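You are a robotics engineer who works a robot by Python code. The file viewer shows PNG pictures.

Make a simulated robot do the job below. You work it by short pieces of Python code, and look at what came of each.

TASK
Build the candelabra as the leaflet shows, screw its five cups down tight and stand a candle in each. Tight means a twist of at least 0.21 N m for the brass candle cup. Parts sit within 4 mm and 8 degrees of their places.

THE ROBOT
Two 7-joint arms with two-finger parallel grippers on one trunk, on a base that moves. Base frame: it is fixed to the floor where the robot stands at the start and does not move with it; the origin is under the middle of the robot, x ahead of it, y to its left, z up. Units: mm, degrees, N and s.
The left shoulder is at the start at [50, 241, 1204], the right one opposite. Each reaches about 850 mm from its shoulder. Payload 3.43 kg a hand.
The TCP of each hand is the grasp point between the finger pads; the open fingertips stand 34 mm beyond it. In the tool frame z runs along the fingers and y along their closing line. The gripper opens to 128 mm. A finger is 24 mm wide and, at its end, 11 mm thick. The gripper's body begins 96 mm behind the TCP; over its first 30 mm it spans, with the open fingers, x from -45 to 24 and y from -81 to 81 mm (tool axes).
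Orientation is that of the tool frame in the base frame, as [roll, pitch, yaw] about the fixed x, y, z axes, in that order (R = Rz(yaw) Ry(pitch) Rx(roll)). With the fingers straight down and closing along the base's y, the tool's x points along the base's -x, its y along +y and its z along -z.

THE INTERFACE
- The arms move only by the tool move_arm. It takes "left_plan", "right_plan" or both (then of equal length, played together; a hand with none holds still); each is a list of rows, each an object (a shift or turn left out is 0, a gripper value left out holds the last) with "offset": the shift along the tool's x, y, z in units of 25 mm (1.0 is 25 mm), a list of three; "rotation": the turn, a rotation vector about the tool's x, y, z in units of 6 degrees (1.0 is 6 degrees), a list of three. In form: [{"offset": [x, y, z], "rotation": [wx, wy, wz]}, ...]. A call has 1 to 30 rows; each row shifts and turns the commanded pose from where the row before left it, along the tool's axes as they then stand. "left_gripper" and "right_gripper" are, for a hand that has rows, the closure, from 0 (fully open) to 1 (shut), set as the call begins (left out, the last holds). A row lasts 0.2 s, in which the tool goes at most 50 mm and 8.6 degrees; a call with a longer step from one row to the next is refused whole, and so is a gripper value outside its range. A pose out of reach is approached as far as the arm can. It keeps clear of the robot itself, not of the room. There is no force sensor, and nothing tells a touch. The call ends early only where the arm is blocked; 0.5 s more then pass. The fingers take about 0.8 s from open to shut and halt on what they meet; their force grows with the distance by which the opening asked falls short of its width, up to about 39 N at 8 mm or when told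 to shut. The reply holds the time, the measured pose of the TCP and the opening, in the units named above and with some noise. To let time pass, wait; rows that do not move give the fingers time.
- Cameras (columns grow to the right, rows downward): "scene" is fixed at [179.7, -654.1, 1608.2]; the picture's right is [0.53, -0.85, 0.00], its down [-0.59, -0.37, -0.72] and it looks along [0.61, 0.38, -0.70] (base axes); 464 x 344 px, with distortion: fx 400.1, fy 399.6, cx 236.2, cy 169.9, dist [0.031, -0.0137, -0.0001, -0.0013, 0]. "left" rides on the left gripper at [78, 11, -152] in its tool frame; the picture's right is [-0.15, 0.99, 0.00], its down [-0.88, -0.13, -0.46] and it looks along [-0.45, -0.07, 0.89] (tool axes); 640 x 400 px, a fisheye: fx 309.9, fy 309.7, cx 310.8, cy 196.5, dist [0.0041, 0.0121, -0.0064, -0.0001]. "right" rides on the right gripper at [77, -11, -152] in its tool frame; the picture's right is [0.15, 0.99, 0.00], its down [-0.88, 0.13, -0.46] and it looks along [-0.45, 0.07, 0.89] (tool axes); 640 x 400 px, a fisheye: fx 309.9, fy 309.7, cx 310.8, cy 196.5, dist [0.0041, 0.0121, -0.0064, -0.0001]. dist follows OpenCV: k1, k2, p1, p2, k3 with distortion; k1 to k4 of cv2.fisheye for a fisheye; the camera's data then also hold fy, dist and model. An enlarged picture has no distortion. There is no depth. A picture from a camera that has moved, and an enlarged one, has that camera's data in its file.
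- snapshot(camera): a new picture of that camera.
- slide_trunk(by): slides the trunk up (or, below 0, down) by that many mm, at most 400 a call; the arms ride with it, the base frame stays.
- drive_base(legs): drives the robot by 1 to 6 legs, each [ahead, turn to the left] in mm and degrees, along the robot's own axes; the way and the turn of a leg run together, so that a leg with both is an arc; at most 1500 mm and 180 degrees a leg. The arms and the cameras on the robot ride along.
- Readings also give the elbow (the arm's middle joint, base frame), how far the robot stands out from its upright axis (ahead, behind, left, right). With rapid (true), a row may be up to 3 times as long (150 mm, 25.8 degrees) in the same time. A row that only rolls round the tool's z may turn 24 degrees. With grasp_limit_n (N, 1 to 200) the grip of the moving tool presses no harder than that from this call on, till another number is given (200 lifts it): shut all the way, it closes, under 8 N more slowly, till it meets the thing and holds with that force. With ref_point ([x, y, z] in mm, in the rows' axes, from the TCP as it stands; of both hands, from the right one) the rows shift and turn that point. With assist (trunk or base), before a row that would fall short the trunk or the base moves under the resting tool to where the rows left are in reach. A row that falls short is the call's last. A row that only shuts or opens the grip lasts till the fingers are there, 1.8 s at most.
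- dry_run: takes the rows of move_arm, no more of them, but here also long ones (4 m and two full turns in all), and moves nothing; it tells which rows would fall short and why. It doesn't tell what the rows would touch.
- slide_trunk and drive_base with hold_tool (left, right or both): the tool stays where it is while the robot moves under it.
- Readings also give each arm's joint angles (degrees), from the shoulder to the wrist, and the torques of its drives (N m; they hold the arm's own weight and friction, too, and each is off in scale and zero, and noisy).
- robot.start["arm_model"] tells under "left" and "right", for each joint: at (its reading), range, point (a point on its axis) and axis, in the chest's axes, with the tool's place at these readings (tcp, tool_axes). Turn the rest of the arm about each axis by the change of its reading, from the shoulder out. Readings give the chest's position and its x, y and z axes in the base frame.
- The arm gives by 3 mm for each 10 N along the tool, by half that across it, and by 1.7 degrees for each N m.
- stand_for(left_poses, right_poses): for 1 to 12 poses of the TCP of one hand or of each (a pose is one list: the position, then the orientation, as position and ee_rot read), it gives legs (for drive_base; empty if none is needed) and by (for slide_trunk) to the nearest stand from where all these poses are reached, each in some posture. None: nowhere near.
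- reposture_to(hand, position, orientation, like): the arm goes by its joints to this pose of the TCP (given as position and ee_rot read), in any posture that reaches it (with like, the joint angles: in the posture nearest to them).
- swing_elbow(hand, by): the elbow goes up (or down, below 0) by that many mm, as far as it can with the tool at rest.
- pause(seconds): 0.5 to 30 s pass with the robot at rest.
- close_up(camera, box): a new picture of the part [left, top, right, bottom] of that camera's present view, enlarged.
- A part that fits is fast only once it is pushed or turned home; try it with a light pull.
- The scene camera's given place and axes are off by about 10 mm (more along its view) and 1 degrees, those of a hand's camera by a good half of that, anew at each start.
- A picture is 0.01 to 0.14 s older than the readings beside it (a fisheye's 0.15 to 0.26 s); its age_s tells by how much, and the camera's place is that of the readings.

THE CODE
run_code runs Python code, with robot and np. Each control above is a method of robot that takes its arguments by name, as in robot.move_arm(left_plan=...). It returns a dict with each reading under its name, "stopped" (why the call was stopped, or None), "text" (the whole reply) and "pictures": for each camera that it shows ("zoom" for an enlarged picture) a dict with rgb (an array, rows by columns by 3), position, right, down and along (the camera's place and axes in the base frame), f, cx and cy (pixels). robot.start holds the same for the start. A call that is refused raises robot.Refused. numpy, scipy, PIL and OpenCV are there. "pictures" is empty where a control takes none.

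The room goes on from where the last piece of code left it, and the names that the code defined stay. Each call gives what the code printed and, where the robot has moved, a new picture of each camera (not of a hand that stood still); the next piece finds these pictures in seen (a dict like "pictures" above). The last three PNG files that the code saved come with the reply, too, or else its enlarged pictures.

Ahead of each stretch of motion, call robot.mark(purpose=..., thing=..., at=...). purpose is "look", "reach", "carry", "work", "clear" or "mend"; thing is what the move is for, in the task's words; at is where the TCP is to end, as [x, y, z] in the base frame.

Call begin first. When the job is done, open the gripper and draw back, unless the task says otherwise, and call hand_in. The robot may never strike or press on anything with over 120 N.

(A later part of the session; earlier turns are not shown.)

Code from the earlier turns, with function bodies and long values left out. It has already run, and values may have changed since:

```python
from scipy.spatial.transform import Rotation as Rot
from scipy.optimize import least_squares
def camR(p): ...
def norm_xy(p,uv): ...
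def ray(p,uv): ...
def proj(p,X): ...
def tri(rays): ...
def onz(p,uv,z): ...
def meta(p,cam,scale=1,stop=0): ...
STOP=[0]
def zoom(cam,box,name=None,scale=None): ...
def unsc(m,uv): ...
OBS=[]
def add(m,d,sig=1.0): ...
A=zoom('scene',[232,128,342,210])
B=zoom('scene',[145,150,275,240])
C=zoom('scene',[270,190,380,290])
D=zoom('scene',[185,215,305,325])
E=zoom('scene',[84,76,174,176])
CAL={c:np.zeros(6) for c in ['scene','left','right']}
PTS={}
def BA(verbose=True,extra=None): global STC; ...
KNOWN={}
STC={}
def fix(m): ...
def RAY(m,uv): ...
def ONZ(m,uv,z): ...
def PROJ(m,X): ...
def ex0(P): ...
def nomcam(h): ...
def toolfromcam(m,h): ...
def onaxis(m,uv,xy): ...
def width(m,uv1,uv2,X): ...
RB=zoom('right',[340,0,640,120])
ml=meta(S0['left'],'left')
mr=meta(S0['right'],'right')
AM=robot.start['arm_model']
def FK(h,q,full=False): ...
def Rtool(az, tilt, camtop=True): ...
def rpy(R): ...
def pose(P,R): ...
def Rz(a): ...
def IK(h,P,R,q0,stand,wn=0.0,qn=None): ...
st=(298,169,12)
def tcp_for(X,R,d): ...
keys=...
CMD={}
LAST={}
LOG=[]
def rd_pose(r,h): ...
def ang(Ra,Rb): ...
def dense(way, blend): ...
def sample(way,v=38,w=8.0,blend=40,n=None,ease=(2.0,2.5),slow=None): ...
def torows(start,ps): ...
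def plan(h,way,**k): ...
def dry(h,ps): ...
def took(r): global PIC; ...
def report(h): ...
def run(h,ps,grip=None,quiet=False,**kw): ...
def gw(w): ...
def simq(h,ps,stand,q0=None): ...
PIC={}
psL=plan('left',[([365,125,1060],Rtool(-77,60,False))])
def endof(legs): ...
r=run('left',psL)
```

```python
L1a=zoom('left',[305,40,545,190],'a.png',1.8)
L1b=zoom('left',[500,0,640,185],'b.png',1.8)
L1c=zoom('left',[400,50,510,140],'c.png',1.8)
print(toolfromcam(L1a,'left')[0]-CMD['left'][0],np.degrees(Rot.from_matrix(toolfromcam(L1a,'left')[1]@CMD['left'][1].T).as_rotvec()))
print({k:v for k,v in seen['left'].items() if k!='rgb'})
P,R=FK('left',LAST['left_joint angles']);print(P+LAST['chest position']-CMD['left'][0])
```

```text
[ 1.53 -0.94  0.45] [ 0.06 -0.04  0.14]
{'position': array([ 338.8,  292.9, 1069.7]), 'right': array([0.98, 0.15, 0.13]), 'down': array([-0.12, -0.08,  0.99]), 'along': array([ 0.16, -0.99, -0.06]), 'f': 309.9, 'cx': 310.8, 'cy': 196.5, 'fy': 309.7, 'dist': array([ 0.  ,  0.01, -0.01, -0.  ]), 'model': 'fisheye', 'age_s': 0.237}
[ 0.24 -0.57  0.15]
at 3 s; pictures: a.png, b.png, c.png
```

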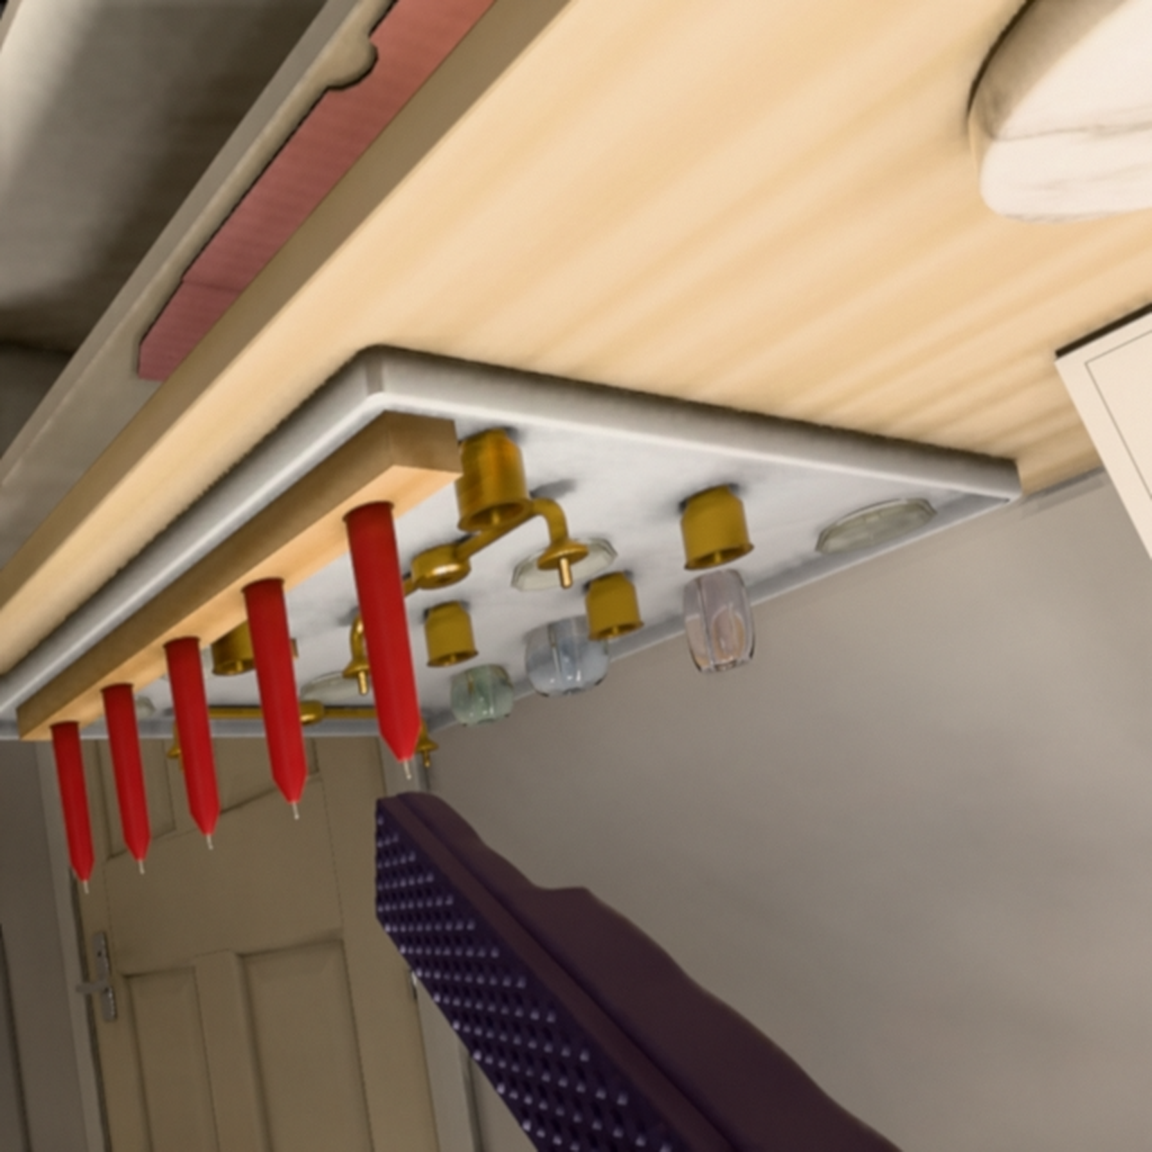

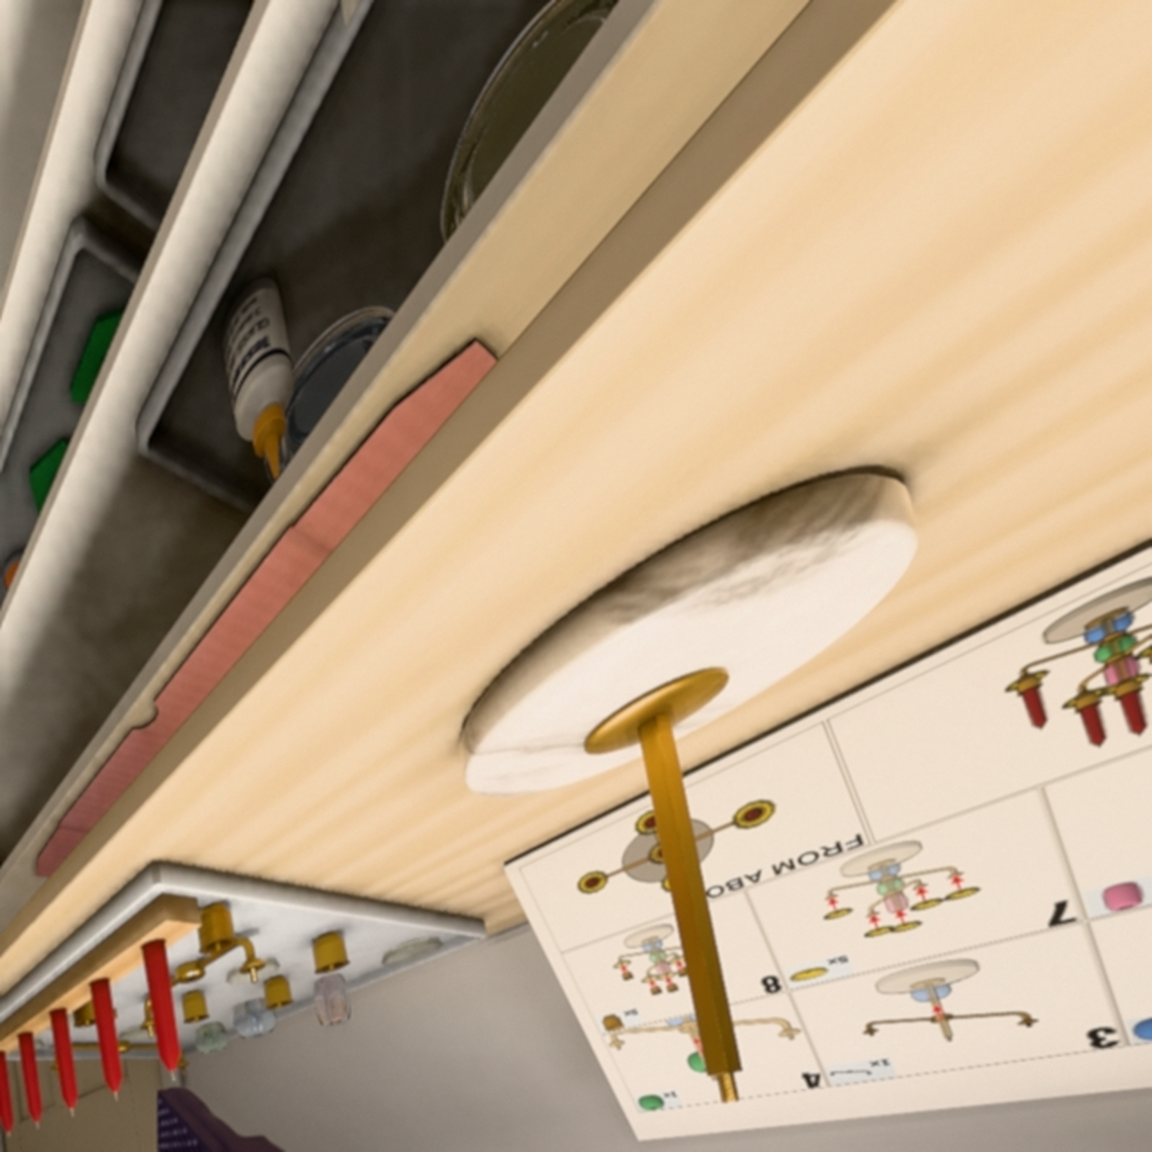

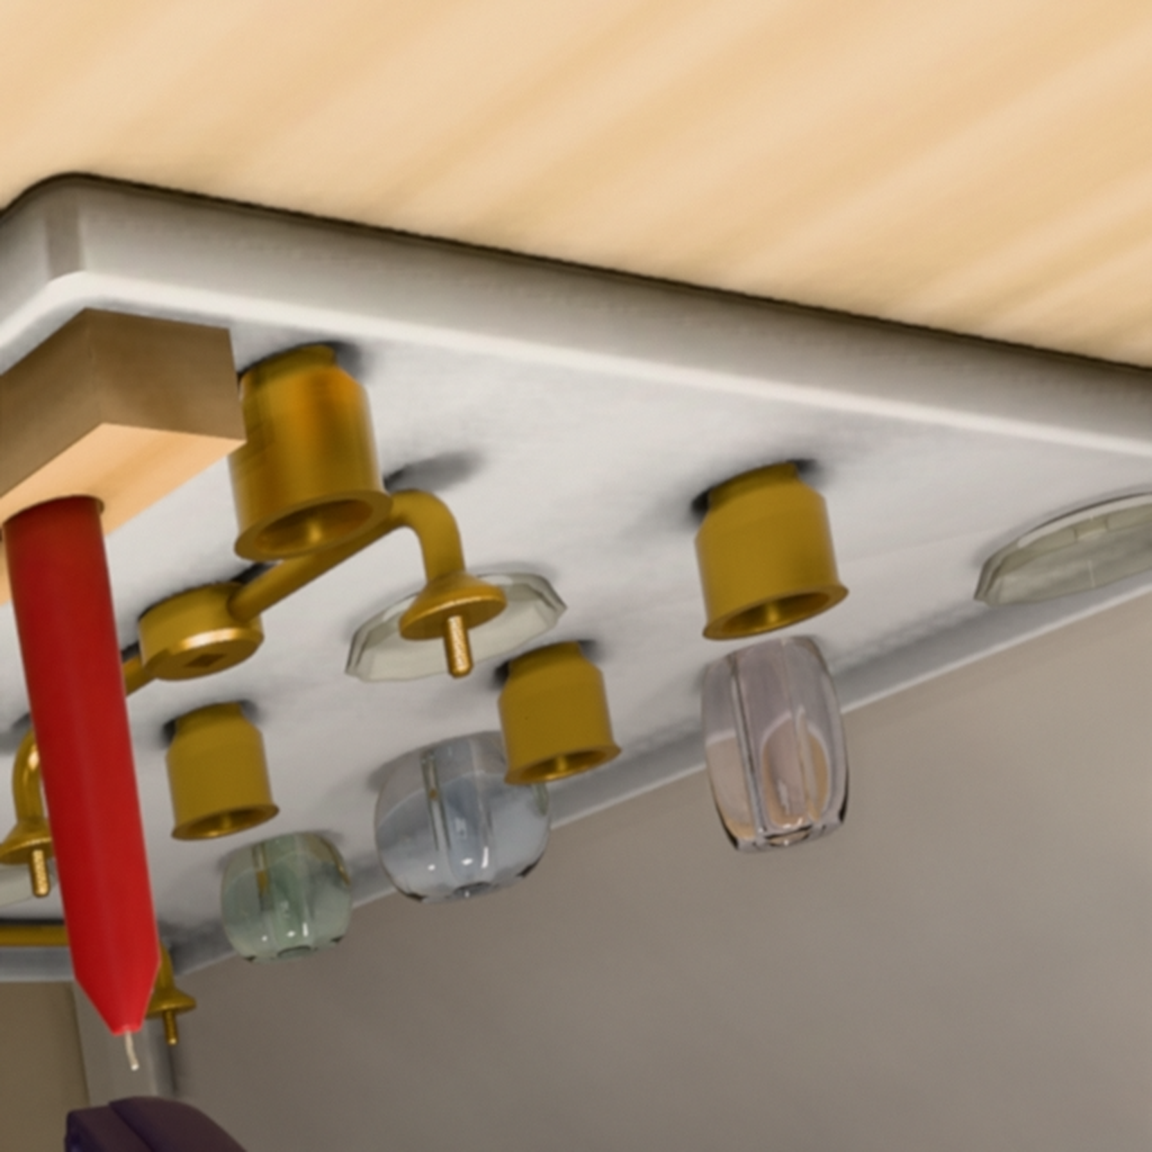

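```python
add(L1a,{'c1':(85,880),'c2':(140,859),'c3':(208,834),'c4':(294,801),'c5':(405,758)})
add(L1c,{'cupD':(313,525),'cupA':(775,611),'cupB':(562,765),'cupC':(225,822),'sL':(460,671),'sR':(41,892),'lF':(172,1042),'shub':(204,660),'blueT':(471,890),'greenT':(295,953)})
add(L1b,{'foot':(656,720),'tip':(730,1100),'shoulder':(724,1073)})
add(B,{'cupA':(622,144),'cupB':(965,220),'cupC':(905,463),'sR':(773,573),'shub':(559,519)})
add(C,{'lF':(870,92)});add(A,{'blueT':(611,463),'greenT':(941,635)});add(E,{'tip':(316,57),'shoulder':(327,97)})
def ex0(P):
    zc=np.array([P[k][2] for k in ['c1','c2','c3','c4','c5']]); zu=np.array([P['cup'+k][2] for k in 'ABCDE'])
    return np.r_[(zc-zc.mean())/0.5,(zu-zu.mean())/0.3,(P['dish2'][2]-P['dish5'][2])/0.7,(P['tip'][:2]-P['foot'][:2])/0.5,(P['shub'][2]-P['lhub'][2])/0.3,(P['sL'][2]-P['sR'][2])/0.3,(P['lN'][2]-P['lF'][2])/0.3]
print(BA(extra=ex0))
```

```text
scene [4.62 3.59 8.01 0.13 0.29 0.69] sd [2.12 2.12 2.95 0.14 0.16 0.13]
left [-0.94 -5.67  2.43 -0.1   0.39  0.15] sd [0.85 0.69 0.89 0.14 0.17 0.11]
right [ -2.69  -1.21 -11.71   0.14   0.35   0.21] sd [0.94 0.75 0.99 0.16 0.2  0.15]
blueT [ 886.83 -398.89  875.62] sd [2.73 1.76 2.05] [('l1', 0.6), ('s0', 0.2)]
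c1 [ 527.32 -470.39  966.89] sd [1.26 1.24 1.26] [('s0', 0.3), ('l0', 1.4), ('r0', 1.0), ('l1', 2.3)]
c2 [ 546.49 -392.05  966.87] sd [1.21 1.08 1.24] [('s0', 0.2), ('l0', 1.6), ('r0', 0.4), ('l1', 1.7)]
c3 [ 565.59 -313.72  966.94] sd [1.12 0.99 1.2 ] [('s0', 0.2), ('s0', 0.1), ('l0', 1.4), ('r0', 0.8), ('l1', 0.7)]
c4 [ 585.54 -234.81  966.85] sd [1.23 1.19 1.22] [('s0', 0.1), ('l1', 0.7)]
c5 [ 604.97 -156.64  966.84] sd [1.47 1.41 1.21] [('s0', 2.0), ('l0', 1.3), ('l1', 0.7)]
cupA [ 833.62 -203.99  861.6 ] sd [2.08 1.52 1.56] [('l1', 0.2), ('s0', 0.1)]
cupB [ 858.29 -313.53  861.65] sd [2.34 1.65 1.57] [('l1', 0.5), ('s0', 0.3)]
cupC [ 762.46 -346.48  861.59] sd [1.99 1.54 1.56] [('l1', 0.1), ('s0', 0.1)]
cupD [ 657.8  -141.51  861.5 ] sd [1.33 1.18 1.49] [('s0', 0.6), ('l0', 1.4), ('r0', 1.6), ('l1', 0.5)]
cupE [ 606.59 -332.    861.56] sd [1.43 1.27 1.55] [('s0', 0.4), ('l0', 1.7), ('r0', 0.6)]
dish2 [ 792.   -268.44  827.77] sd [2.62 1.68 2.69] [('s0', 0.0), ('l0', 0.3)]
dish5 [ 579.18 -504.25  827.8 ] sd [1.93 1.68 2.74] [('s0', 0.1), ('r0', 0.2)]
fLfm [ 452.45  -50.05 1068.12] sd [0.37 0.41 0.48] [('l0', 0.1)]
fLfp [ 451.55   79.96 1067.73] sd [0.42 0.42 0.47] [('l0', 0.1), ('r0', 2.8)]
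fLnm [ 428.93  -50.11 1068.04] sd [0.35 0.43 0.48] [('l0', 0.1)]
fLnp [ 428.52   79.84 1067.89] sd [0.37 0.41 0.48] [('l0', 0.1), ('r0', 2.7)]
fRfm [ 345.05 -448.6  1133.85] sd [0.38 0.4  0.47] [('r0', 0.1)]
fRfp [ 344.59 -319.74 1133.69] sd [0.35 0.39 0.46] [('r0', 0.1), ('s0', 0.0)]
fRnm [ 321.61 -448.84 1133.89] sd [0.37 0.4  0.48] [('r0', 0.0)]
fRnp [ 321.33 -319.83 1133.74] sd [0.34 0.4  0.46] [('r0', 0.0), ('s0', 0.1)]
foot [755.8   87.52 856.82] sd [2.05 1.39 2.15] [('s0', 0.5), ('l0', 0.3), ('l1', 4.6)]
greenT [ 879.65 -492.1   869.31] sd [2.95 1.95 2.23] [('l1', 0.8), ('s0', 0.3)]
lF [ 881.02 -584.59  880.8 ] sd [3.26 2.25 2.25] [('l1', 1.3), ('s0', 0.7)]
lN [ 631.85 -522.38  880.72] sd [1.95 1.71 2.26] [('s0', 0.4), ('l0', 2.2), ('r0', 1.6)]
lhub [ 756.88 -552.93  841.55] sd [2.34 2.07 1.71] [('s0', 0.2), ('l0', 4.3)]
peg2 [ 673.78 -390.64  838.86] sd [3.15 1.87 4.38] [('s0', 0.1), ('s0', 0.1), ('r0', 0.4)]
sL [ 721.71 -182.11  880.69] sd [1.57 1.29 1.46] [('s0', 0.2), ('l0', 1.3), ('l1', 0.2)]
sR [ 694.46 -343.39  880.68] sd [1.71 1.42 1.48] [('l1', 0.5), ('s0', 0.3)]
shoulder [ 756.33   86.3  1046.57] sd [2.02 2.05 1.63] [('l1', 0.2), ('s0', 0.0)]
shub [ 708.01 -262.64  841.59] sd [1.67 1.39 1.68] [('l1', 0.3), ('s0', 0.1)]
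tabNR [ 415.55 -528.77  816.38] sd [1.8  2.18 3.97] [('l0', 0.1), ('r0', 0.0)]
tip [ 756.03   87.3  1060.2 ] sd [2.03 1.46 1.62] [('l1', 0.7), ('s0', 0.9)]
29.150131145143067
at 3 s; pictures: none, as the robot has not moved
```

```python
legs=[[60,34],[228,0],[60,-22]]; print(endof(legs))
robot.mark(purpose='reach',thing='blue bead',at=[700,-136,1168])
r=robot.drive_base(legs=legs); took(r); print(r['text'])
x,y,a=LAST['robot x, y, heading']
for h in CMD:
    P,R=CMD[h]; CMD[h]=(Rz(a+0.1)@(P-[-0.8,0.2,0])+[x,y,0],Rz(a+0.1)@R); report(h)
```

```text
(np.float64(300.45230211761736), np.float64(168.08214152420038), np.float64(12.000000000000004))
t: 8.0
left_position: [634.4, 360.1, 1059.8]
left_ee_rot: [179.7, 59.9, 114.7]
left_width: 128.0
left_joint angles: [71.6, 81.0, -76.2, 132.5, 122.6, -37.7, -44.9]
left_joint torques: [7.79, 3.99, 4.79, 1.26, 0.16, 0.5, 0.38]
left_elbow: [306.2, 721.5, 1184.9]
right_position: [704.2, -142.7, 1167.9]
right_ee_rot: [-180.0, 0.1, -168.3]
right_width: 128.0
right_joint angles: [-5.9, 111.7, 31.4, 111.9, -59.9, 103.3, -147.4]
right_joint torques: [4.76, 10.11, 6.67, -2.54, -0.01, 0.04, -0.05]
right_elbow: [483.8, -334.6, 1326.9]
trunk travel left (down, up): [-375.0, 26.0]
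robot x, y, heading: [298.8, 166.3, 11.5]
stands out: [447.0, 280.0, 608.0, 596.0]
chest position: [301.1, 165.1, 1204.0]
chest axes: [[0.9794, 0.2017, 0.0003], [-0.2017, 0.9794, -0.0002], [-0.0003, 0.0001, 1.0]]
left t=8.0 cmd [ 632.03  362.11 1060.  ] read-cmd [ 2.37 -2.01 -0.2 ] rot [ 0.15 -0.09  0.36] w 128.0 
   q [71.6, 81.0, -76.2, 132.5, 122.6, -37.7, -44.9] tq [7.79, 3.99, 4.79, 1.26, 0.16, 0.5, 0.38] elbow [306.2, 721.5, 1184.9] chest [301.1, 165.1, 1204.0]
right t=8.0 cmd [ 702.82 -142.88 1167.8 ] read-cmd [1.38 0.18 0.1 ] rot [ 0.02 -0.1   0.1 ] w 128.0 
   q [-5.9, 111.7, 31.4, 111.9, -59.9, 103.3, -147.4] tq [4.76, 10.11, 6.67, -2.54, -0.01, 0.04, -0.05] elbow [483.8, -334.6, 1326.9] chest [301.1, 165.1, 1204.0]
at 8 s; pictures: scene, right, left
```

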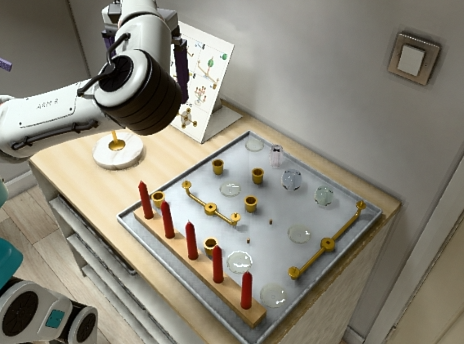

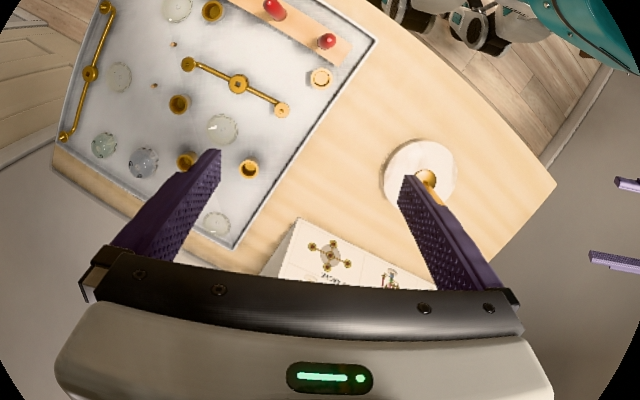

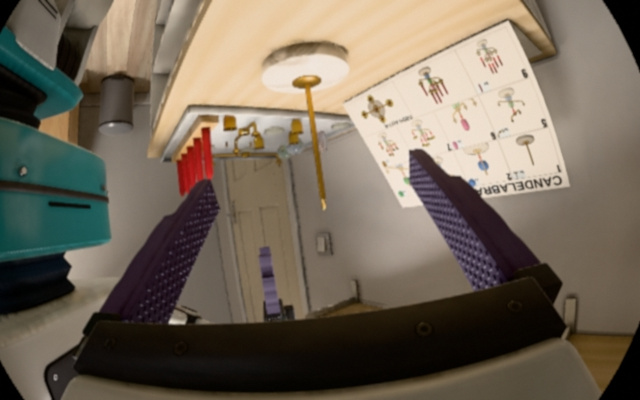

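```python
R2a=zoom('right',[50,55,200,205],'a.png',1.8)
R2b=zoom('right',[165,0,345,185],'b.png',1.8)
L2a=zoom('left',[220,35,400,215],'c.png',1.8)
for h,m in (('left',L2a),('right',R2a)):
    T=toolfromcam(m,h);print(h,T[0]-CMD[h][0],np.degrees(Rot.from_matrix(T[1]@CMD[h][1].T).as_rotvec()))
```

```text
left [ 3.87 -2.61  0.83] [ 0.19 -0.13  0.13]
right [ 0.49 -0.64 -0.73] [-0.01  0.1   0.12]
at 8 s; pictures: a.png, b.png, c.png
```

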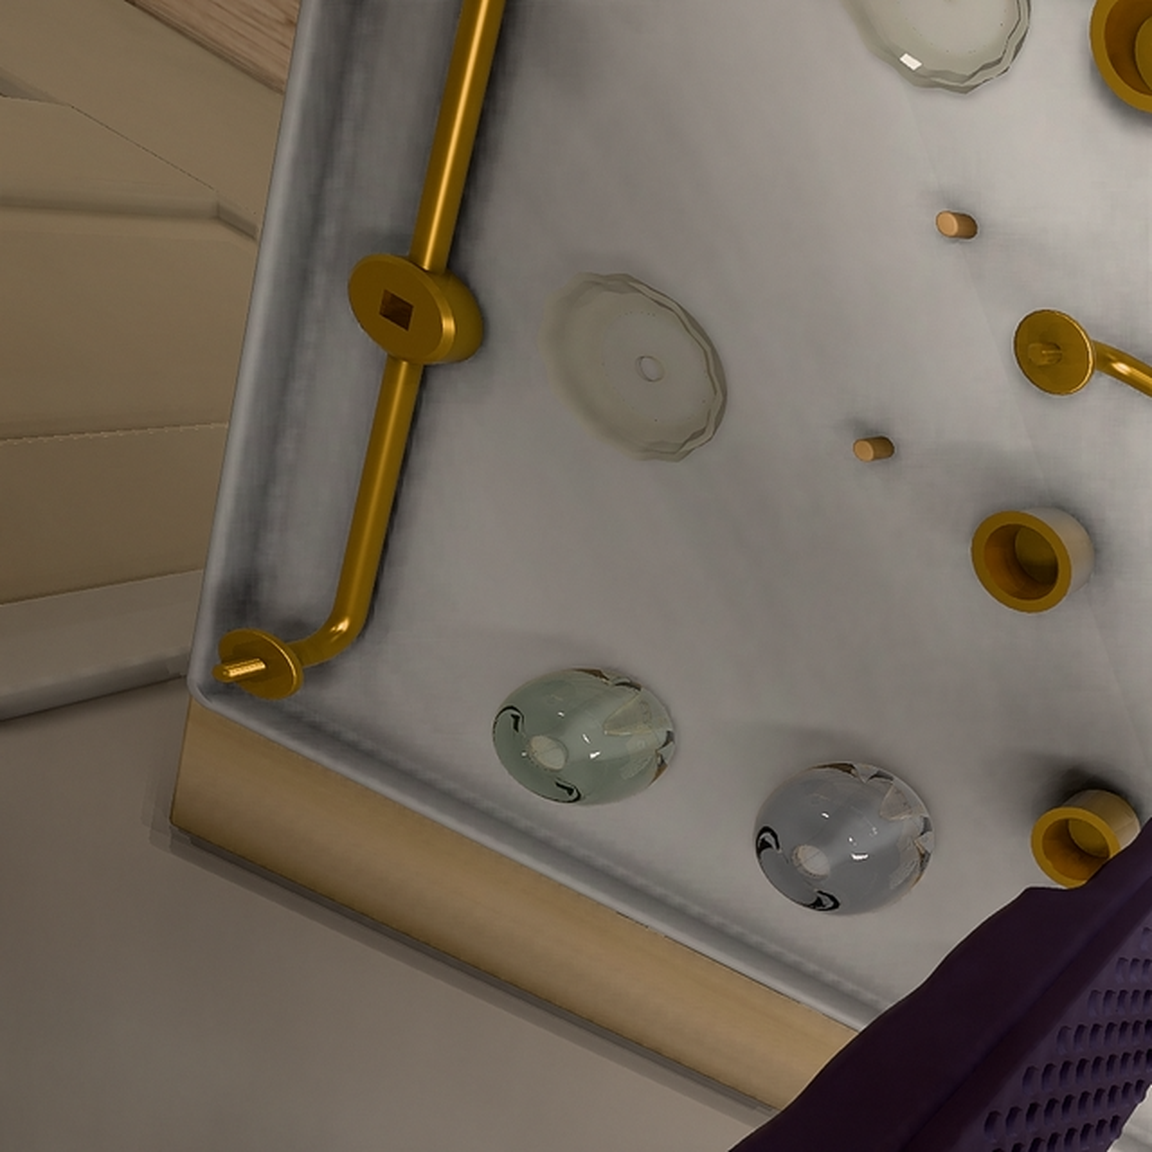

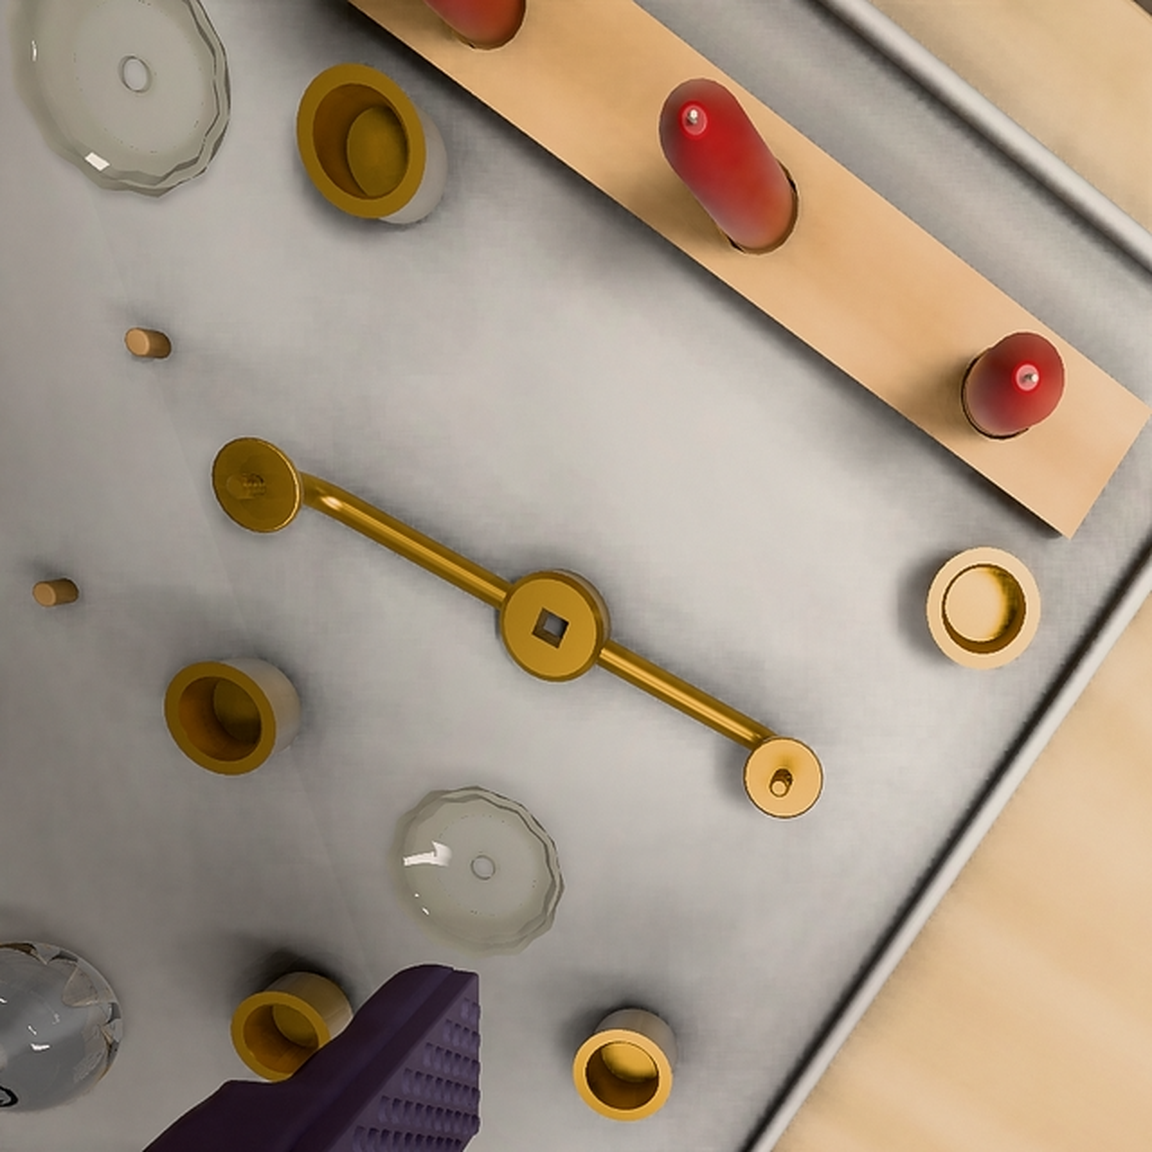

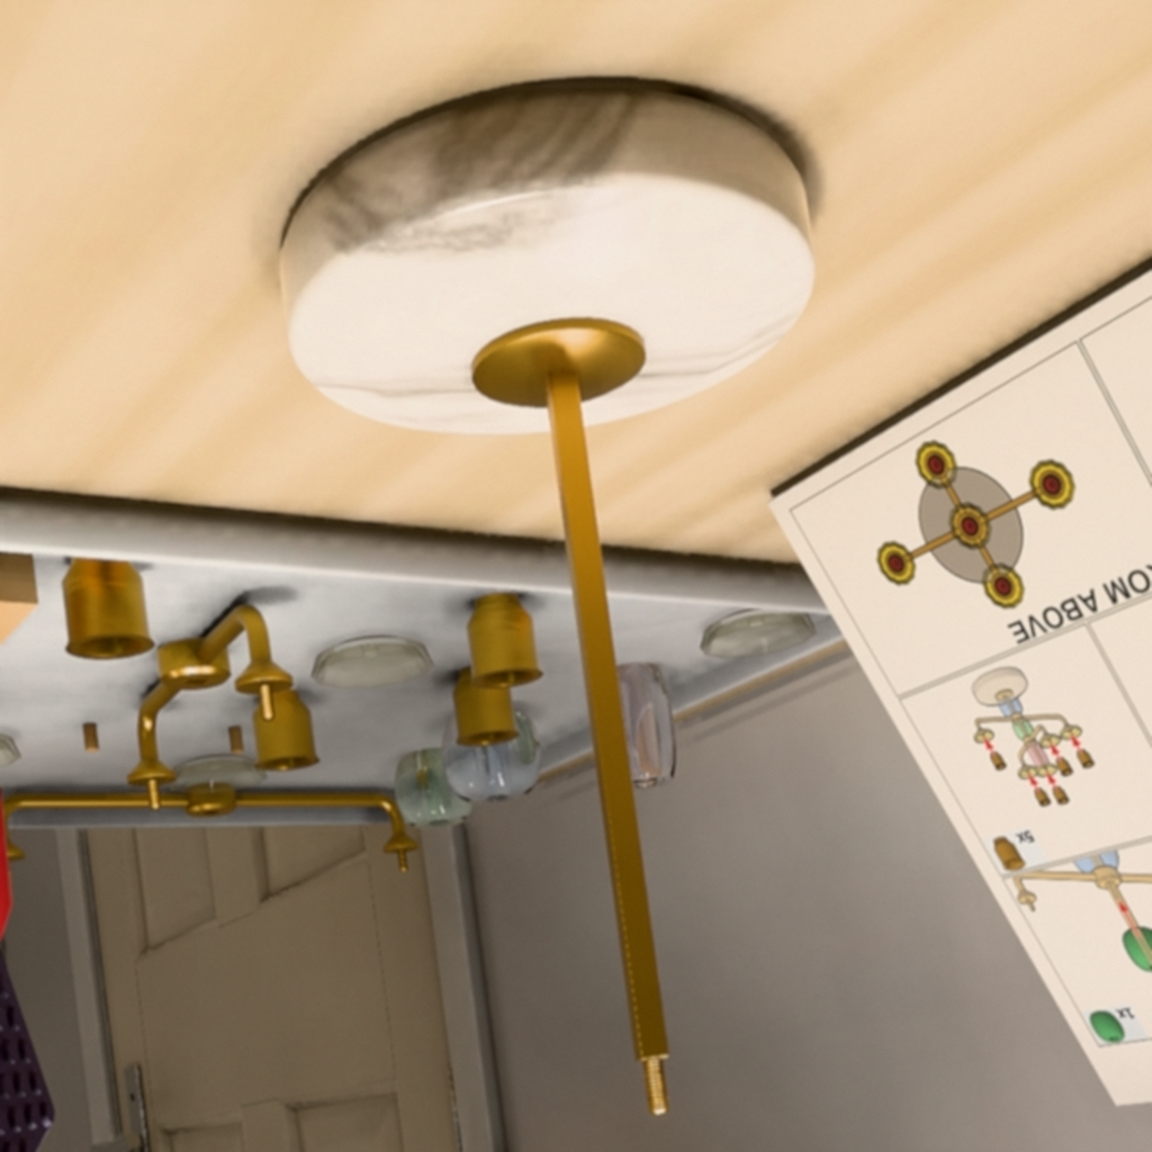

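```python
add(R2a,{'lhub':(396,309),'lF':(220,673),'dish3':(650,368),'peg2':(947,224),'peg1':(863,448),'greenT':(547,752),'blueT':(811,860),'cupC':(1022,560)})
add(R2b,{'dish4':(135,73),'cupE':(361,141),'c4':(694,120),'c5':(1027,376),'cupD':(984,608),'shub':(551,627),'sL':(778,787),'sR':(236,486),'cupC':(220,717),'dish2':(483,867),'cupA':(623,1074),'cupB':(280,1035),'peg2':(137,342),'peg1':(45,592)})
add(L2a,{'foot':(563,372),'tip':(658,1113),'shoulder':(653,1056),'sL':(268,716),'sR':(154,807),'lF':(405,870),'cupD':(110,648),'cupA':(507,678),'cupC':(288,763)})
add(C,{'dish3':(340,378),'peg1':(106,249)});add(D,{'dish4':(511,372)})
import inspect,re
STP=np.array([.7,.7,.7,.12,.12,.12])
def BA(verbose=True,extra=None,only=None):
    names=sorted({o['name'] for o in OBS})
    names=[n for n in names if len({(o['cam'],o['stop'] if o['cam']!='scene' else 0) for o in OBS if o['name']==n})>1 or n in KNOWN]
    ob=[o for o in OBS if o['name'] in names]
    cams=['scene','left','right']
    stops=sorted({(o['cam'],o['stop']) for o in ob if o['cam']!='scene'})
    X0=[KNOWN[n][0] if n in KNOWN else PTS[n] if n in PTS else tri([(o['pos'],o['R']@o['v']) for o in ob if o['name']==n])[0] for n in names]
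    x0=np.r_[np.concatenate([CAL[c] for c in cams]),np.zeros(6*len(stops)),np.concatenate(X0)]
    ci=np.array([cams.index(o['cam']) for o in ob]); si=np.array([stops.index((o['cam'],o['stop'])) if o['cam']!='scene' and not o.get('own') else len(stops) for o in ob]); pi=np.array([names.index(o['name']) for o in ob])
    POS=np.array([o['pos'] for o in ob]);RR=np.array([o['R'] for o in ob]);V=np.array([o['v'] for o in ob]);SG=np.array([o['sig'] for o in ob])
    ns=len(stops)
    def res(x,parts=False):
        cal=x[:18].reshape(3,6); st=np.vstack([x[18:18+6*ns].reshape(-1,6),np.zeros((1,6))]); P=x[18+6*ns:].reshape(-1,3)
        c=cal[ci]+st[si]
        loc=np.einsum('nji,nj->ni',RR,P[pi]-POS)-c[:,:3]
        loc=Rot.from_rotvec(np.radians(c[:,3:])).inv().apply(loc)
        dist=np.linalg.norm(loc,axis=1)
        e=np.cross(loc/dist[:,None],V)
        if parts: return np.linalg.norm(e,axis=1)*dist
        pr=np.r_[cal[0]/[8,8,14,.8,.8,.8],cal[1]/[4,4,7,.5,.5,.5],cal[2]/[4,4,7,.5,.5,.5],(st[:-1]/STP).ravel()]
        kn=[(P[names.index(n)]-KNOWN[n][0])/KNOWN[n][1] for n in names if n in KNOWN]
        ex=extra({n:P[i] for i,n in enumerate(names)}) if extra else []
        return np.r_[(e/SG[:,None]).ravel(),pr,np.concatenate(kn) if kn else [],ex]
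    s=least_squares(res,x0,loss='soft_l1',f_scale=2.0,x_scale='jac',max_nfev=30)
    for i,c in enumerate(cams): CAL[c]=s.x[6*i:6*i+6].copy()
    for i,n in enumerate(names): PTS[n]=s.x[18+6*ns+3*i:18+6*ns+3*i+3].copy()
    global STC; STC={k:s.x[18+6*i:24+6*i].copy() for i,k in enumerate(stops)}
    e=res(s.x,True)
    cov=np.linalg.pinv(s.jac.T@s.jac); sd=np.sqrt(np.diag(cov))
    if verbose:
        for i,c in enumerate(cams): print(c,CAL[c],'sd',sd[6*i:6*i+6])
        for k in STC: print(k,STC[k])
        for i,n in enumerate(names):
            if only is None or n in only: print(n,PTS[n],'sd',sd[18+6*ns+3*i:18+6*ns+3*i+3],' '.join(o['cam'][0]+str(o['stop'])+':%.1f'%e[j] for j,o in enumerate(ob) if o['name']==n))
    return s.cost
for o in OBS:
    if (o['name'].startswith('fL') and o['cam']=='left') or (o['name'].startswith('fR') and o['cam']=='right'): o['own']=True
print(BA(extra=ex0))
L2b=zoom('left',[303,180,343,220],'a.png',1.5)
R2c=zoom('right',[380,130,470,220],'b.png',1.5)
R2d=zoom('right',[185,195,275,260],'c.png',1.5)
```

```text
scene [2.53 2.26 3.26 0.15 0.63 0.56] sd [1.83 1.86 2.5  0.13 0.13 0.12]
left [-0.92 -6.16  3.64 -0.33  0.25  0.14] sd [0.72 0.6  0.79 0.14 0.17 0.12]
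right [ -0.55  -2.21 -12.46  -0.16  -0.2    0.26] sd [0.8  0.8  0.82 0.2  0.18 0.13]
('left', 0) [-0.21  0.2  -0.06 -0.18 -0.09  0.13]
('left', 1) [ 0.09  0.01 -0.09  0.22  0.46 -0.12]
('left', 2) [-0.49 -0.31 -0.06 -0.05 -0.26 -0.09]
('right', 0) [ 0.21 -0.3  -0.04  0.04  0.08 -0.03]
('right', 2) [-0.11  0.39 -0.01 -0.06 -0.07  0.04]
blueT [ 892.56 -401.5   874.87] sd [1.98 1.51 1.63] l1:0.5 s0:0.3 r2:0.7
c1 [ 529.04 -472.44  967.05] sd [1.07 1.17 1.05] s0:0.3 l0:0.8 r0:0.8 l1:1.0
c2 [ 548.33 -393.74  967.04] sd [1.03 1.05 1.03] s0:0.2 l0:1.4 r0:0.1 l1:1.0
c3 [ 567.54 -315.2   967.11] sd [0.93 0.94 1.01] s0:0.2 s0:0.1 l0:1.5 r0:0.6 l1:0.6
c4 [ 587.37 -236.14  967.08] sd [0.9  0.86 0.97] s0:0.3 l1:0.7 r2:0.3
c5 [ 606.39 -157.87  967.05] sd [0.94 0.88 1.01] s0:1.3 l0:1.7 l1:1.2 r2:0.2
cupA [ 837.88 -205.9   860.98] sd [1.49 1.23 1.17] l1:0.1 s0:0.2 r2:0.2 l2:0.5
cupB [ 862.88 -316.11  861.08] sd [1.73 1.38 1.19] l1:0.2 s0:0.6 r2:0.5
cupC [ 766.48 -348.77  861.  ] sd [1.44 1.29 1.18] l1:0.2 s0:0.1 r2:0.4 r2:0.1 l2:0.8
cupD [ 660.46 -143.43  861.02] sd [1.06 1.01 1.1 ] s0:0.3 l0:0.9 r0:1.8 l1:0.6 r2:0.1 l2:0.9
cupE [ 609.41 -334.05  860.99] sd [1.17 1.13 1.16] s0:0.3 l0:1.6 r0:0.6 r2:0.3
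dish2 [ 795.66 -271.23  828.07] sd [1.73 1.31 1.93] s0:0.1 l0:0.2 r2:0.2
dish3 [ 755.56 -488.    827.17] sd [1.93 1.65 2.08] r2:0.0 s0:0.0
dish4 [ 613.98 -405.68  827.19] sd [1.45 1.36 1.87] r2:0.1 s0:0.1
dish5 [ 581.23 -507.5   828.07] sd [1.55 1.52 2.02] s0:0.0 r0:0.0
fLfm [ 452.56  -49.83 1068.08] sd [0.38 0.39 0.48] l0:0.1
fLfp [ 451.54   79.66 1067.6 ] sd [0.42 0.38 0.48] l0:0.1 r0:1.0
fLnm [ 429.1   -49.86 1068.02] sd [0.36 0.4  0.48] l0:0.1
fLnp [ 428.59   79.5  1067.78] sd [0.37 0.38 0.47] l0:0.0 r0:0.9
fRfm [ 345.07 -448.81 1133.91] sd [0.38 0.38 0.47] r0:0.0
fRfp [ 344.78 -319.69 1133.79] sd [0.35 0.38 0.45] r0:0.0 s0:0.1
fRnm [ 321.51 -448.94 1133.88] sd [0.36 0.38 0.48] r0:0.0
fRnp [ 321.44 -319.73 1133.82] sd [0.34 0.38 0.46] r0:0.0 s0:0.0
foot [758.79  85.77 857.56] sd [1.07 1.11 1.11] s0:0.8 l0:0.4 l1:2.7 l2:1.0
greenT [ 885.76 -495.31  868.31] sd [2.12 1.7  1.75] l1:1.0 s0:0.4 r2:0.9
lF [ 887.49 -588.64  880.01] sd [2.27 1.96 1.72] l1:1.7 s0:0.4 r2:0.0 l2:1.6
lN [ 634.94 -525.55  879.96] sd [1.51 1.53 1.73] s0:0.3 l0:0.9 r0:1.2
lhub [ 761.1  -556.79  841.01] sd [1.82 1.81 1.36] s0:0.2 l0:2.8 r2:0.2
peg1 [ 754.31 -412.53  838.54] sd [1.65 1.45 1.8 ] r2:0.2 r2:0.3 s0:0.3
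peg2 [ 677.24 -393.26  838.15] sd [1.43 1.28 1.55] s0:0.1 s0:0.1 r0:0.4 r2:0.1 r2:0.1
sL [ 725.09 -184.1   880.11] sd [1.17 1.06 1.13] s0:0.5 l0:0.6 l1:0.2 r2:0.4 l2:0.9
sR [ 698.01 -345.59  880.12] sd [1.29 1.21 1.15] l1:0.3 s0:0.2 r2:0.2 l2:0.4
shoulder [ 759.27   85.83 1046.61] sd [1.07 1.42 0.94] l1:0.7 s0:0.2 l2:0.1
shub [ 711.47 -264.74  841.06] sd [1.31 1.17 1.34] l1:0.3 s0:0.1 r2:0.1
tabNR [ 416.98 -531.36  815.76] sd [1.79 2.14 3.82] l0:0.2 r0:0.0
tip [ 758.75   85.64 1061.47] sd [1.03 1.16 0.96] l1:1.8 s0:0.4 l2:0.4
34.02621124581532
at 8 s; pictures: a.png, b.png, c.png
```

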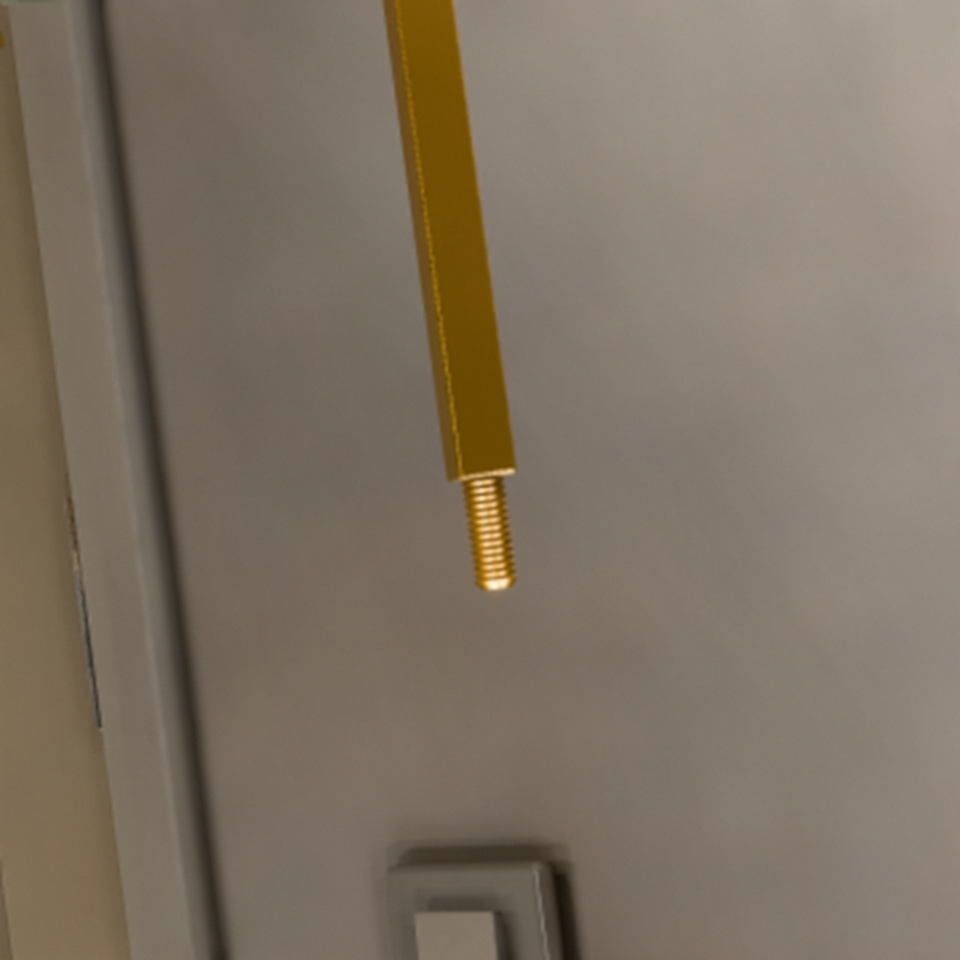

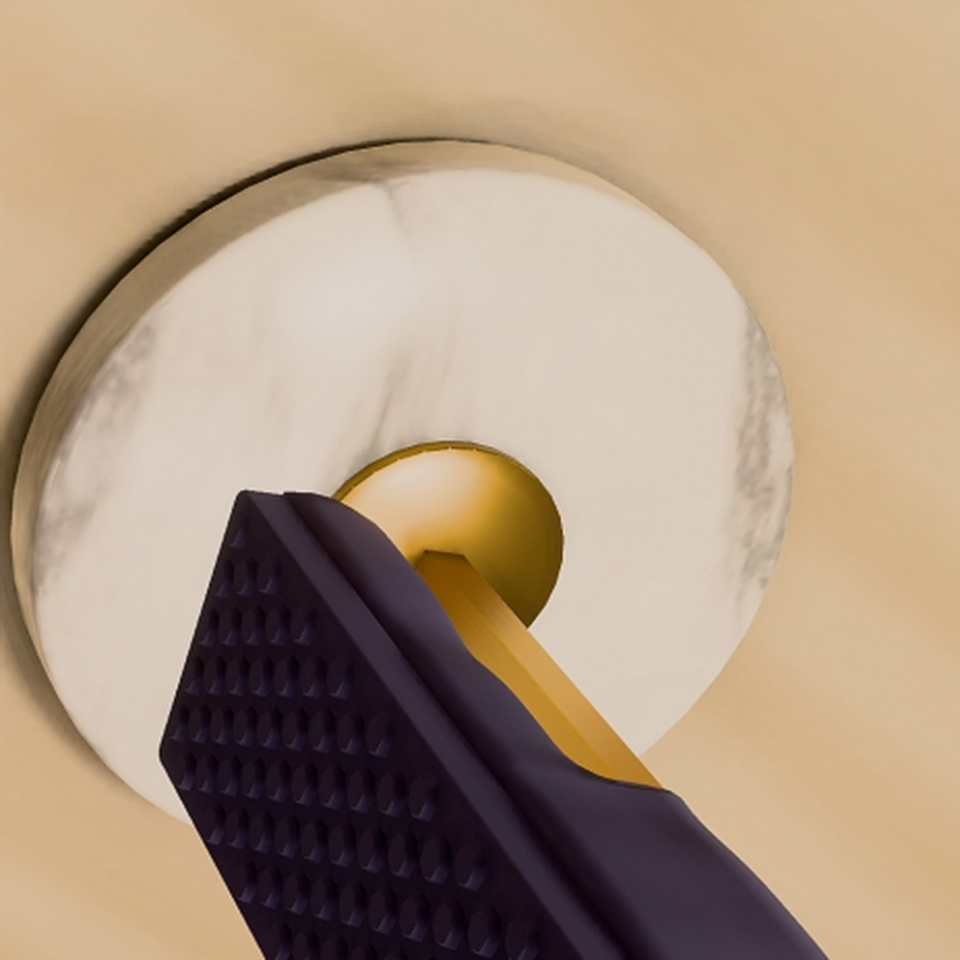

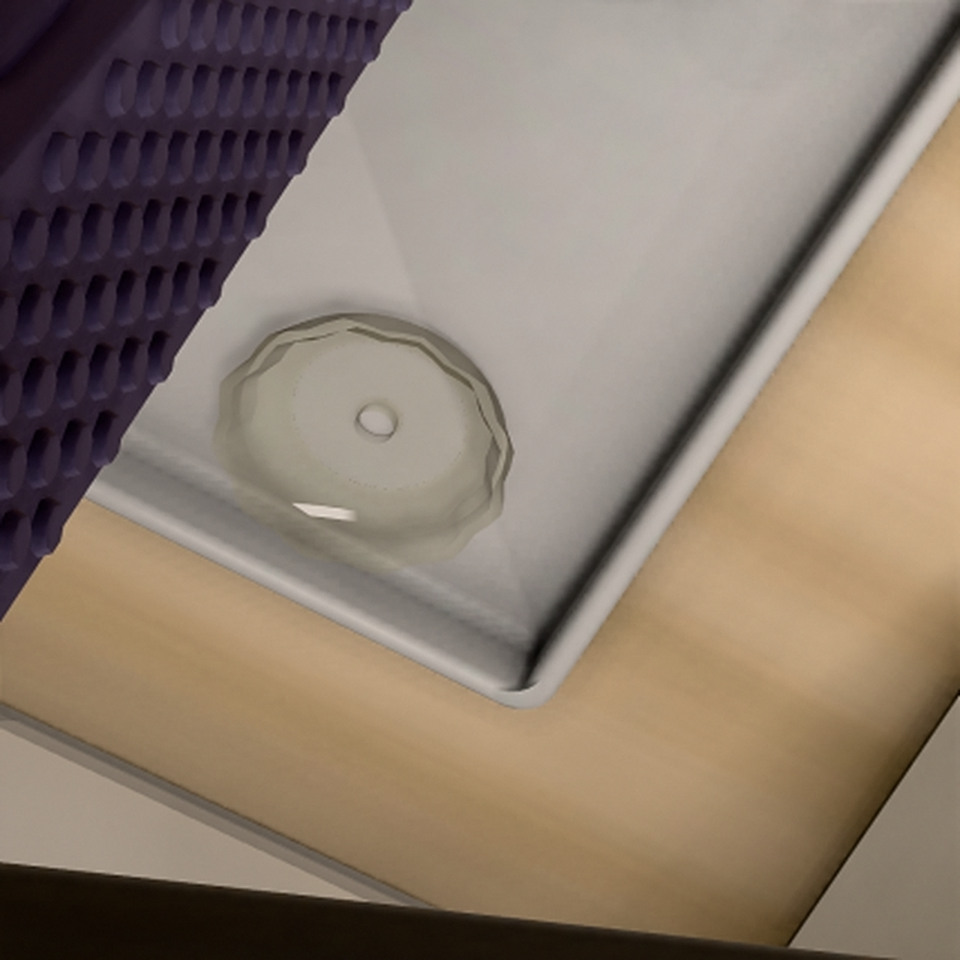

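```python
o,d=RAY(L2b,(481,474)); az=np.degrees(np.arctan2(-d[1],-d[0])); a=np.degrees(np.arctan2(12,53)); print('view az',az,'face',az-a,'side',width(L2b,(461,476),(514,470),PTS['shoulder'])/np.cos(np.radians(a)),'stud',width(L2b,(472,560),(513,556),PTS['tip']), 'len',width(L2b,(484,475),(496,590),PTS['tip']))
print('pink',tri([RAY(L1c,(790,838)),RAY(A,(455,185)),RAY(L2a,(655,782))]))
print('dish1',tri([RAY(R2d,(376,422)),RAY(A,(226,190))]))
print('peg base',onaxis(R2b,(160,345),PTS['peg2'][:2]),onaxis(D,(580,209),PTS['peg2'][:2]),onaxis(L2a,(90,725),PTS['peg2'][:2]))
print('cup base',onaxis(L1c,(291,357),PTS['cupD'][:2]),onaxis(L1c,(752,474),PTS['cupA'][:2]),onaxis(B,(902,553),PTS['cupC'][:2]))
print('cup inner floor',onaxis(R2b,(383,152),PTS['cupE'][:2]),onaxis(R2a,(1044,553),PTS['cupC'][:2]))
print('hub sq',[ONZ(R2b,u,841) for u in [(546,607),(569,620),(556,647),(532,635)]])
stand=(300,165.5,11.6)
Xb=np.array([892.6,-401.5,849.5]); Rb=Rtool(-25,27)
Pg=tcp_for(Xb,Rb,16)
print(Pg, 'low corner z',(Pg+Rb@[-12,0,34])[2])
ps=plan('right',[(Pg+[-15,7,110],Rb)])
dry('right',ps)
for q,e,el,dw in simq('right',ps,stand)[::2]: print(np.round(q),round(e,1),np.round(el),round(dw))
```

```text
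view az 113.08095155195606 face 100.32341939107938 side 7.137500747341179 stud 5.3697590590482145 len 15.078657816621162
pink (array([ 954.65, -325.68,  886.95]), [3.5, 1.9, 2.5])
dish1 (array([ 983.64, -240.13,  828.35]), [0.2, 0.2])
peg base (array([ 677.39, -393.22,  824.06]), np.float64(0.14813254102866116)) (array([ 677.19, -393.15,  823.64]), np.float64(0.11996067494887466)) (array([ 677.36, -393.24,  825.4 ]), np.float64(0.11720069956724567))
cup base (array([ 661.59, -142.58,  822.63]), np.float64(1.4102751335935046)) (array([ 837.82, -205.97,  823.55]), np.float64(0.09260120644321689)) (array([ 766.58, -348.98,  821.09]), np.float64(0.2285908060557384))
cup inner floor (array([ 609.48, -334.06,  842.88]), np.float64(0.0717345048033991)) (array([ 766.75, -348.56,  842.73]), np.float64(0.3459188430242485))
hub sq [array([ 706.5 , -267.44,  841.  ]), array([ 707.76, -260.01,  841.  ]), array([ 716.69, -261.94,  841.  ]), array([ 715.78, -269.66,  841.  ])]
[ 886.02 -398.43  863.76] low corner z 828.0139965677348
21 rows; right hand would fall short: row 5, 6, 7, 8, 9, 10, 11, 12, 13, 14, 15, 16, 17, 18, 19, 20 (row 5: joint 6, 7 at its end (1 is at the shoulder); short by 19.0 mm and 7.0 degrees; another posture of the arm reaches the last pose; with assist the robot looks for a place from which the rows are in reach)
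[  -6.  111.   31.  112.  -61.  103. -150.] 0.0 [ 485. -333. 1324.] 376
[  -9.  110.   30.  110.  -67.  104. -167.] 0.0 [ 490. -335. 1315.] 381
[ -54.  102.   79.  114.  -81.  115. -172.] 31.6 [ 525. -340. 1249.] 367
[ -63.  104.   84.  121.  -87.  115. -172.] 94.4 [ 540. -334. 1244.] 334
[ -11.  147.  -17.  134. -103.   41. -172.] 132.5 [ 499. -217. 1452.] 276
[ -14.  147.  -34.  128. -133.   19. -172.] 130.9 [ 511. -219. 1445.] 305
[ -22.  147.  -42.  104. -164.  -16. -160.] 102.7 [ 541. -215. 1432.] 407
[ -27.  147.  -40.   99. -164.  -16. -172.] 71.8 [ 560. -211. 1422.] 426
[ -40.  147.  -36.   84. -164.  -25. -172.] 74.4 [ 605. -201. 1387.] 480
[ -57.  147.  -33.   61. -164.  -39. -172.] 115.3 [ 650. -191. 1329.] 547
[ -66.  147.  -32.   46. -164.  -47. -172.] 136.1 [ 667. -187. 1291.] 576
at 8 s; pictures: scene
```

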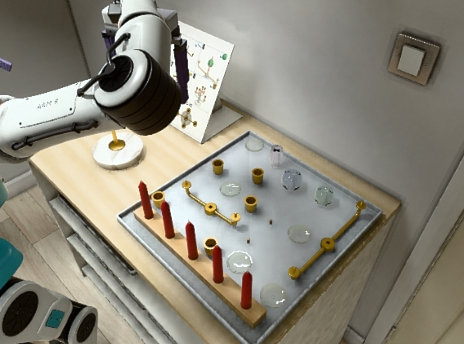

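```python
R00=Rtool(0,0)
def Rta(tv,az): return Rot.from_rotvec(np.radians([tv[0],tv[1],0])).as_matrix()@Rz(az)@R00
def decomp(R,near=0):
    z=R[:,2]; ax=np.cross([0,0,-1],z); s=np.linalg.norm(ax); tv=ax/s*np.degrees(np.arctan2(s,-z[2])) if s>1e-9 else np.zeros(3)
    M=Rot.from_rotvec(np.radians(tv)).as_matrix().T@R; az=np.degrees(np.arctan2(M[1,0],M[0,0])); az+=360*np.round((near-az)/360); return tv[:2],az
def turnway(a,az_a,b,az_b,n=4):
    ta,aa=decomp(a[1],az_a);tb,ab=decomp(b[1],az_b)
    return [(a[0]+(np.array(b[0])-a[0])*s,Rta(ta+(tb-ta)*s,aa+(ab-aa)*s)) for s in np.linspace(0,1,n+1)[1:]]
Rb=Rtool(-25,38); Pg=tcp_for(Xb,Rb,20); pre=Pg-Rb[:,2]*60+[0,0,25]
ps=plan('right',turnway(CMD['right'],191,(pre,Rb),-25),w=8.4,ease=(1.5,2))
dry('right',ps)
for q,e,el,dw in simq('right',ps,stand)[::3]: print(np.round(q),round(e,1),np.round(el),round(dw))
print(pre)
```

```text
28 rows; every row is in reach
[  -5.  111.   31.  112.  -61.  103. -144.] 0.0 [ 482. -336. 1321.] 373
[  -1.  104.   25.  114.  -70.  102. -123.] 0.0 [ 476. -349. 1287.] 365
[   2.   97.   21.  116.  -81.  103. -101.] 0.0 [ 476. -358. 1250.] 359
[  3.  85.  23. 116. -95. 108. -81.] 0.0 [ 479. -360. 1185.] 357
[  -0.   76.   26.  116. -107.  109.  -63.] 0.0 [ 476. -354. 1138.] 358
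[  -3.   68.   30.  115. -118.  107.  -47.] 0.0 [ 468. -343. 1095.] 363
[  -4.   60.   31.  113. -129.  103.  -31.] 0.0 [ 461. -328. 1058.] 372
[  -2.   53.   33.  109. -138.   98.  -15.] 0.0 [ 457. -306. 1023.] 386
[   0.   44.   35.  105. -147.   91.   -0.] 0.0 [ 459. -277.  989.] 404
[   3.   39.   37.  101. -153.   87.   11.] 0.0 [ 466. -254.  970.] 418
[ 847.96 -380.68  937.54]
at 8 s; pictures: scene
```

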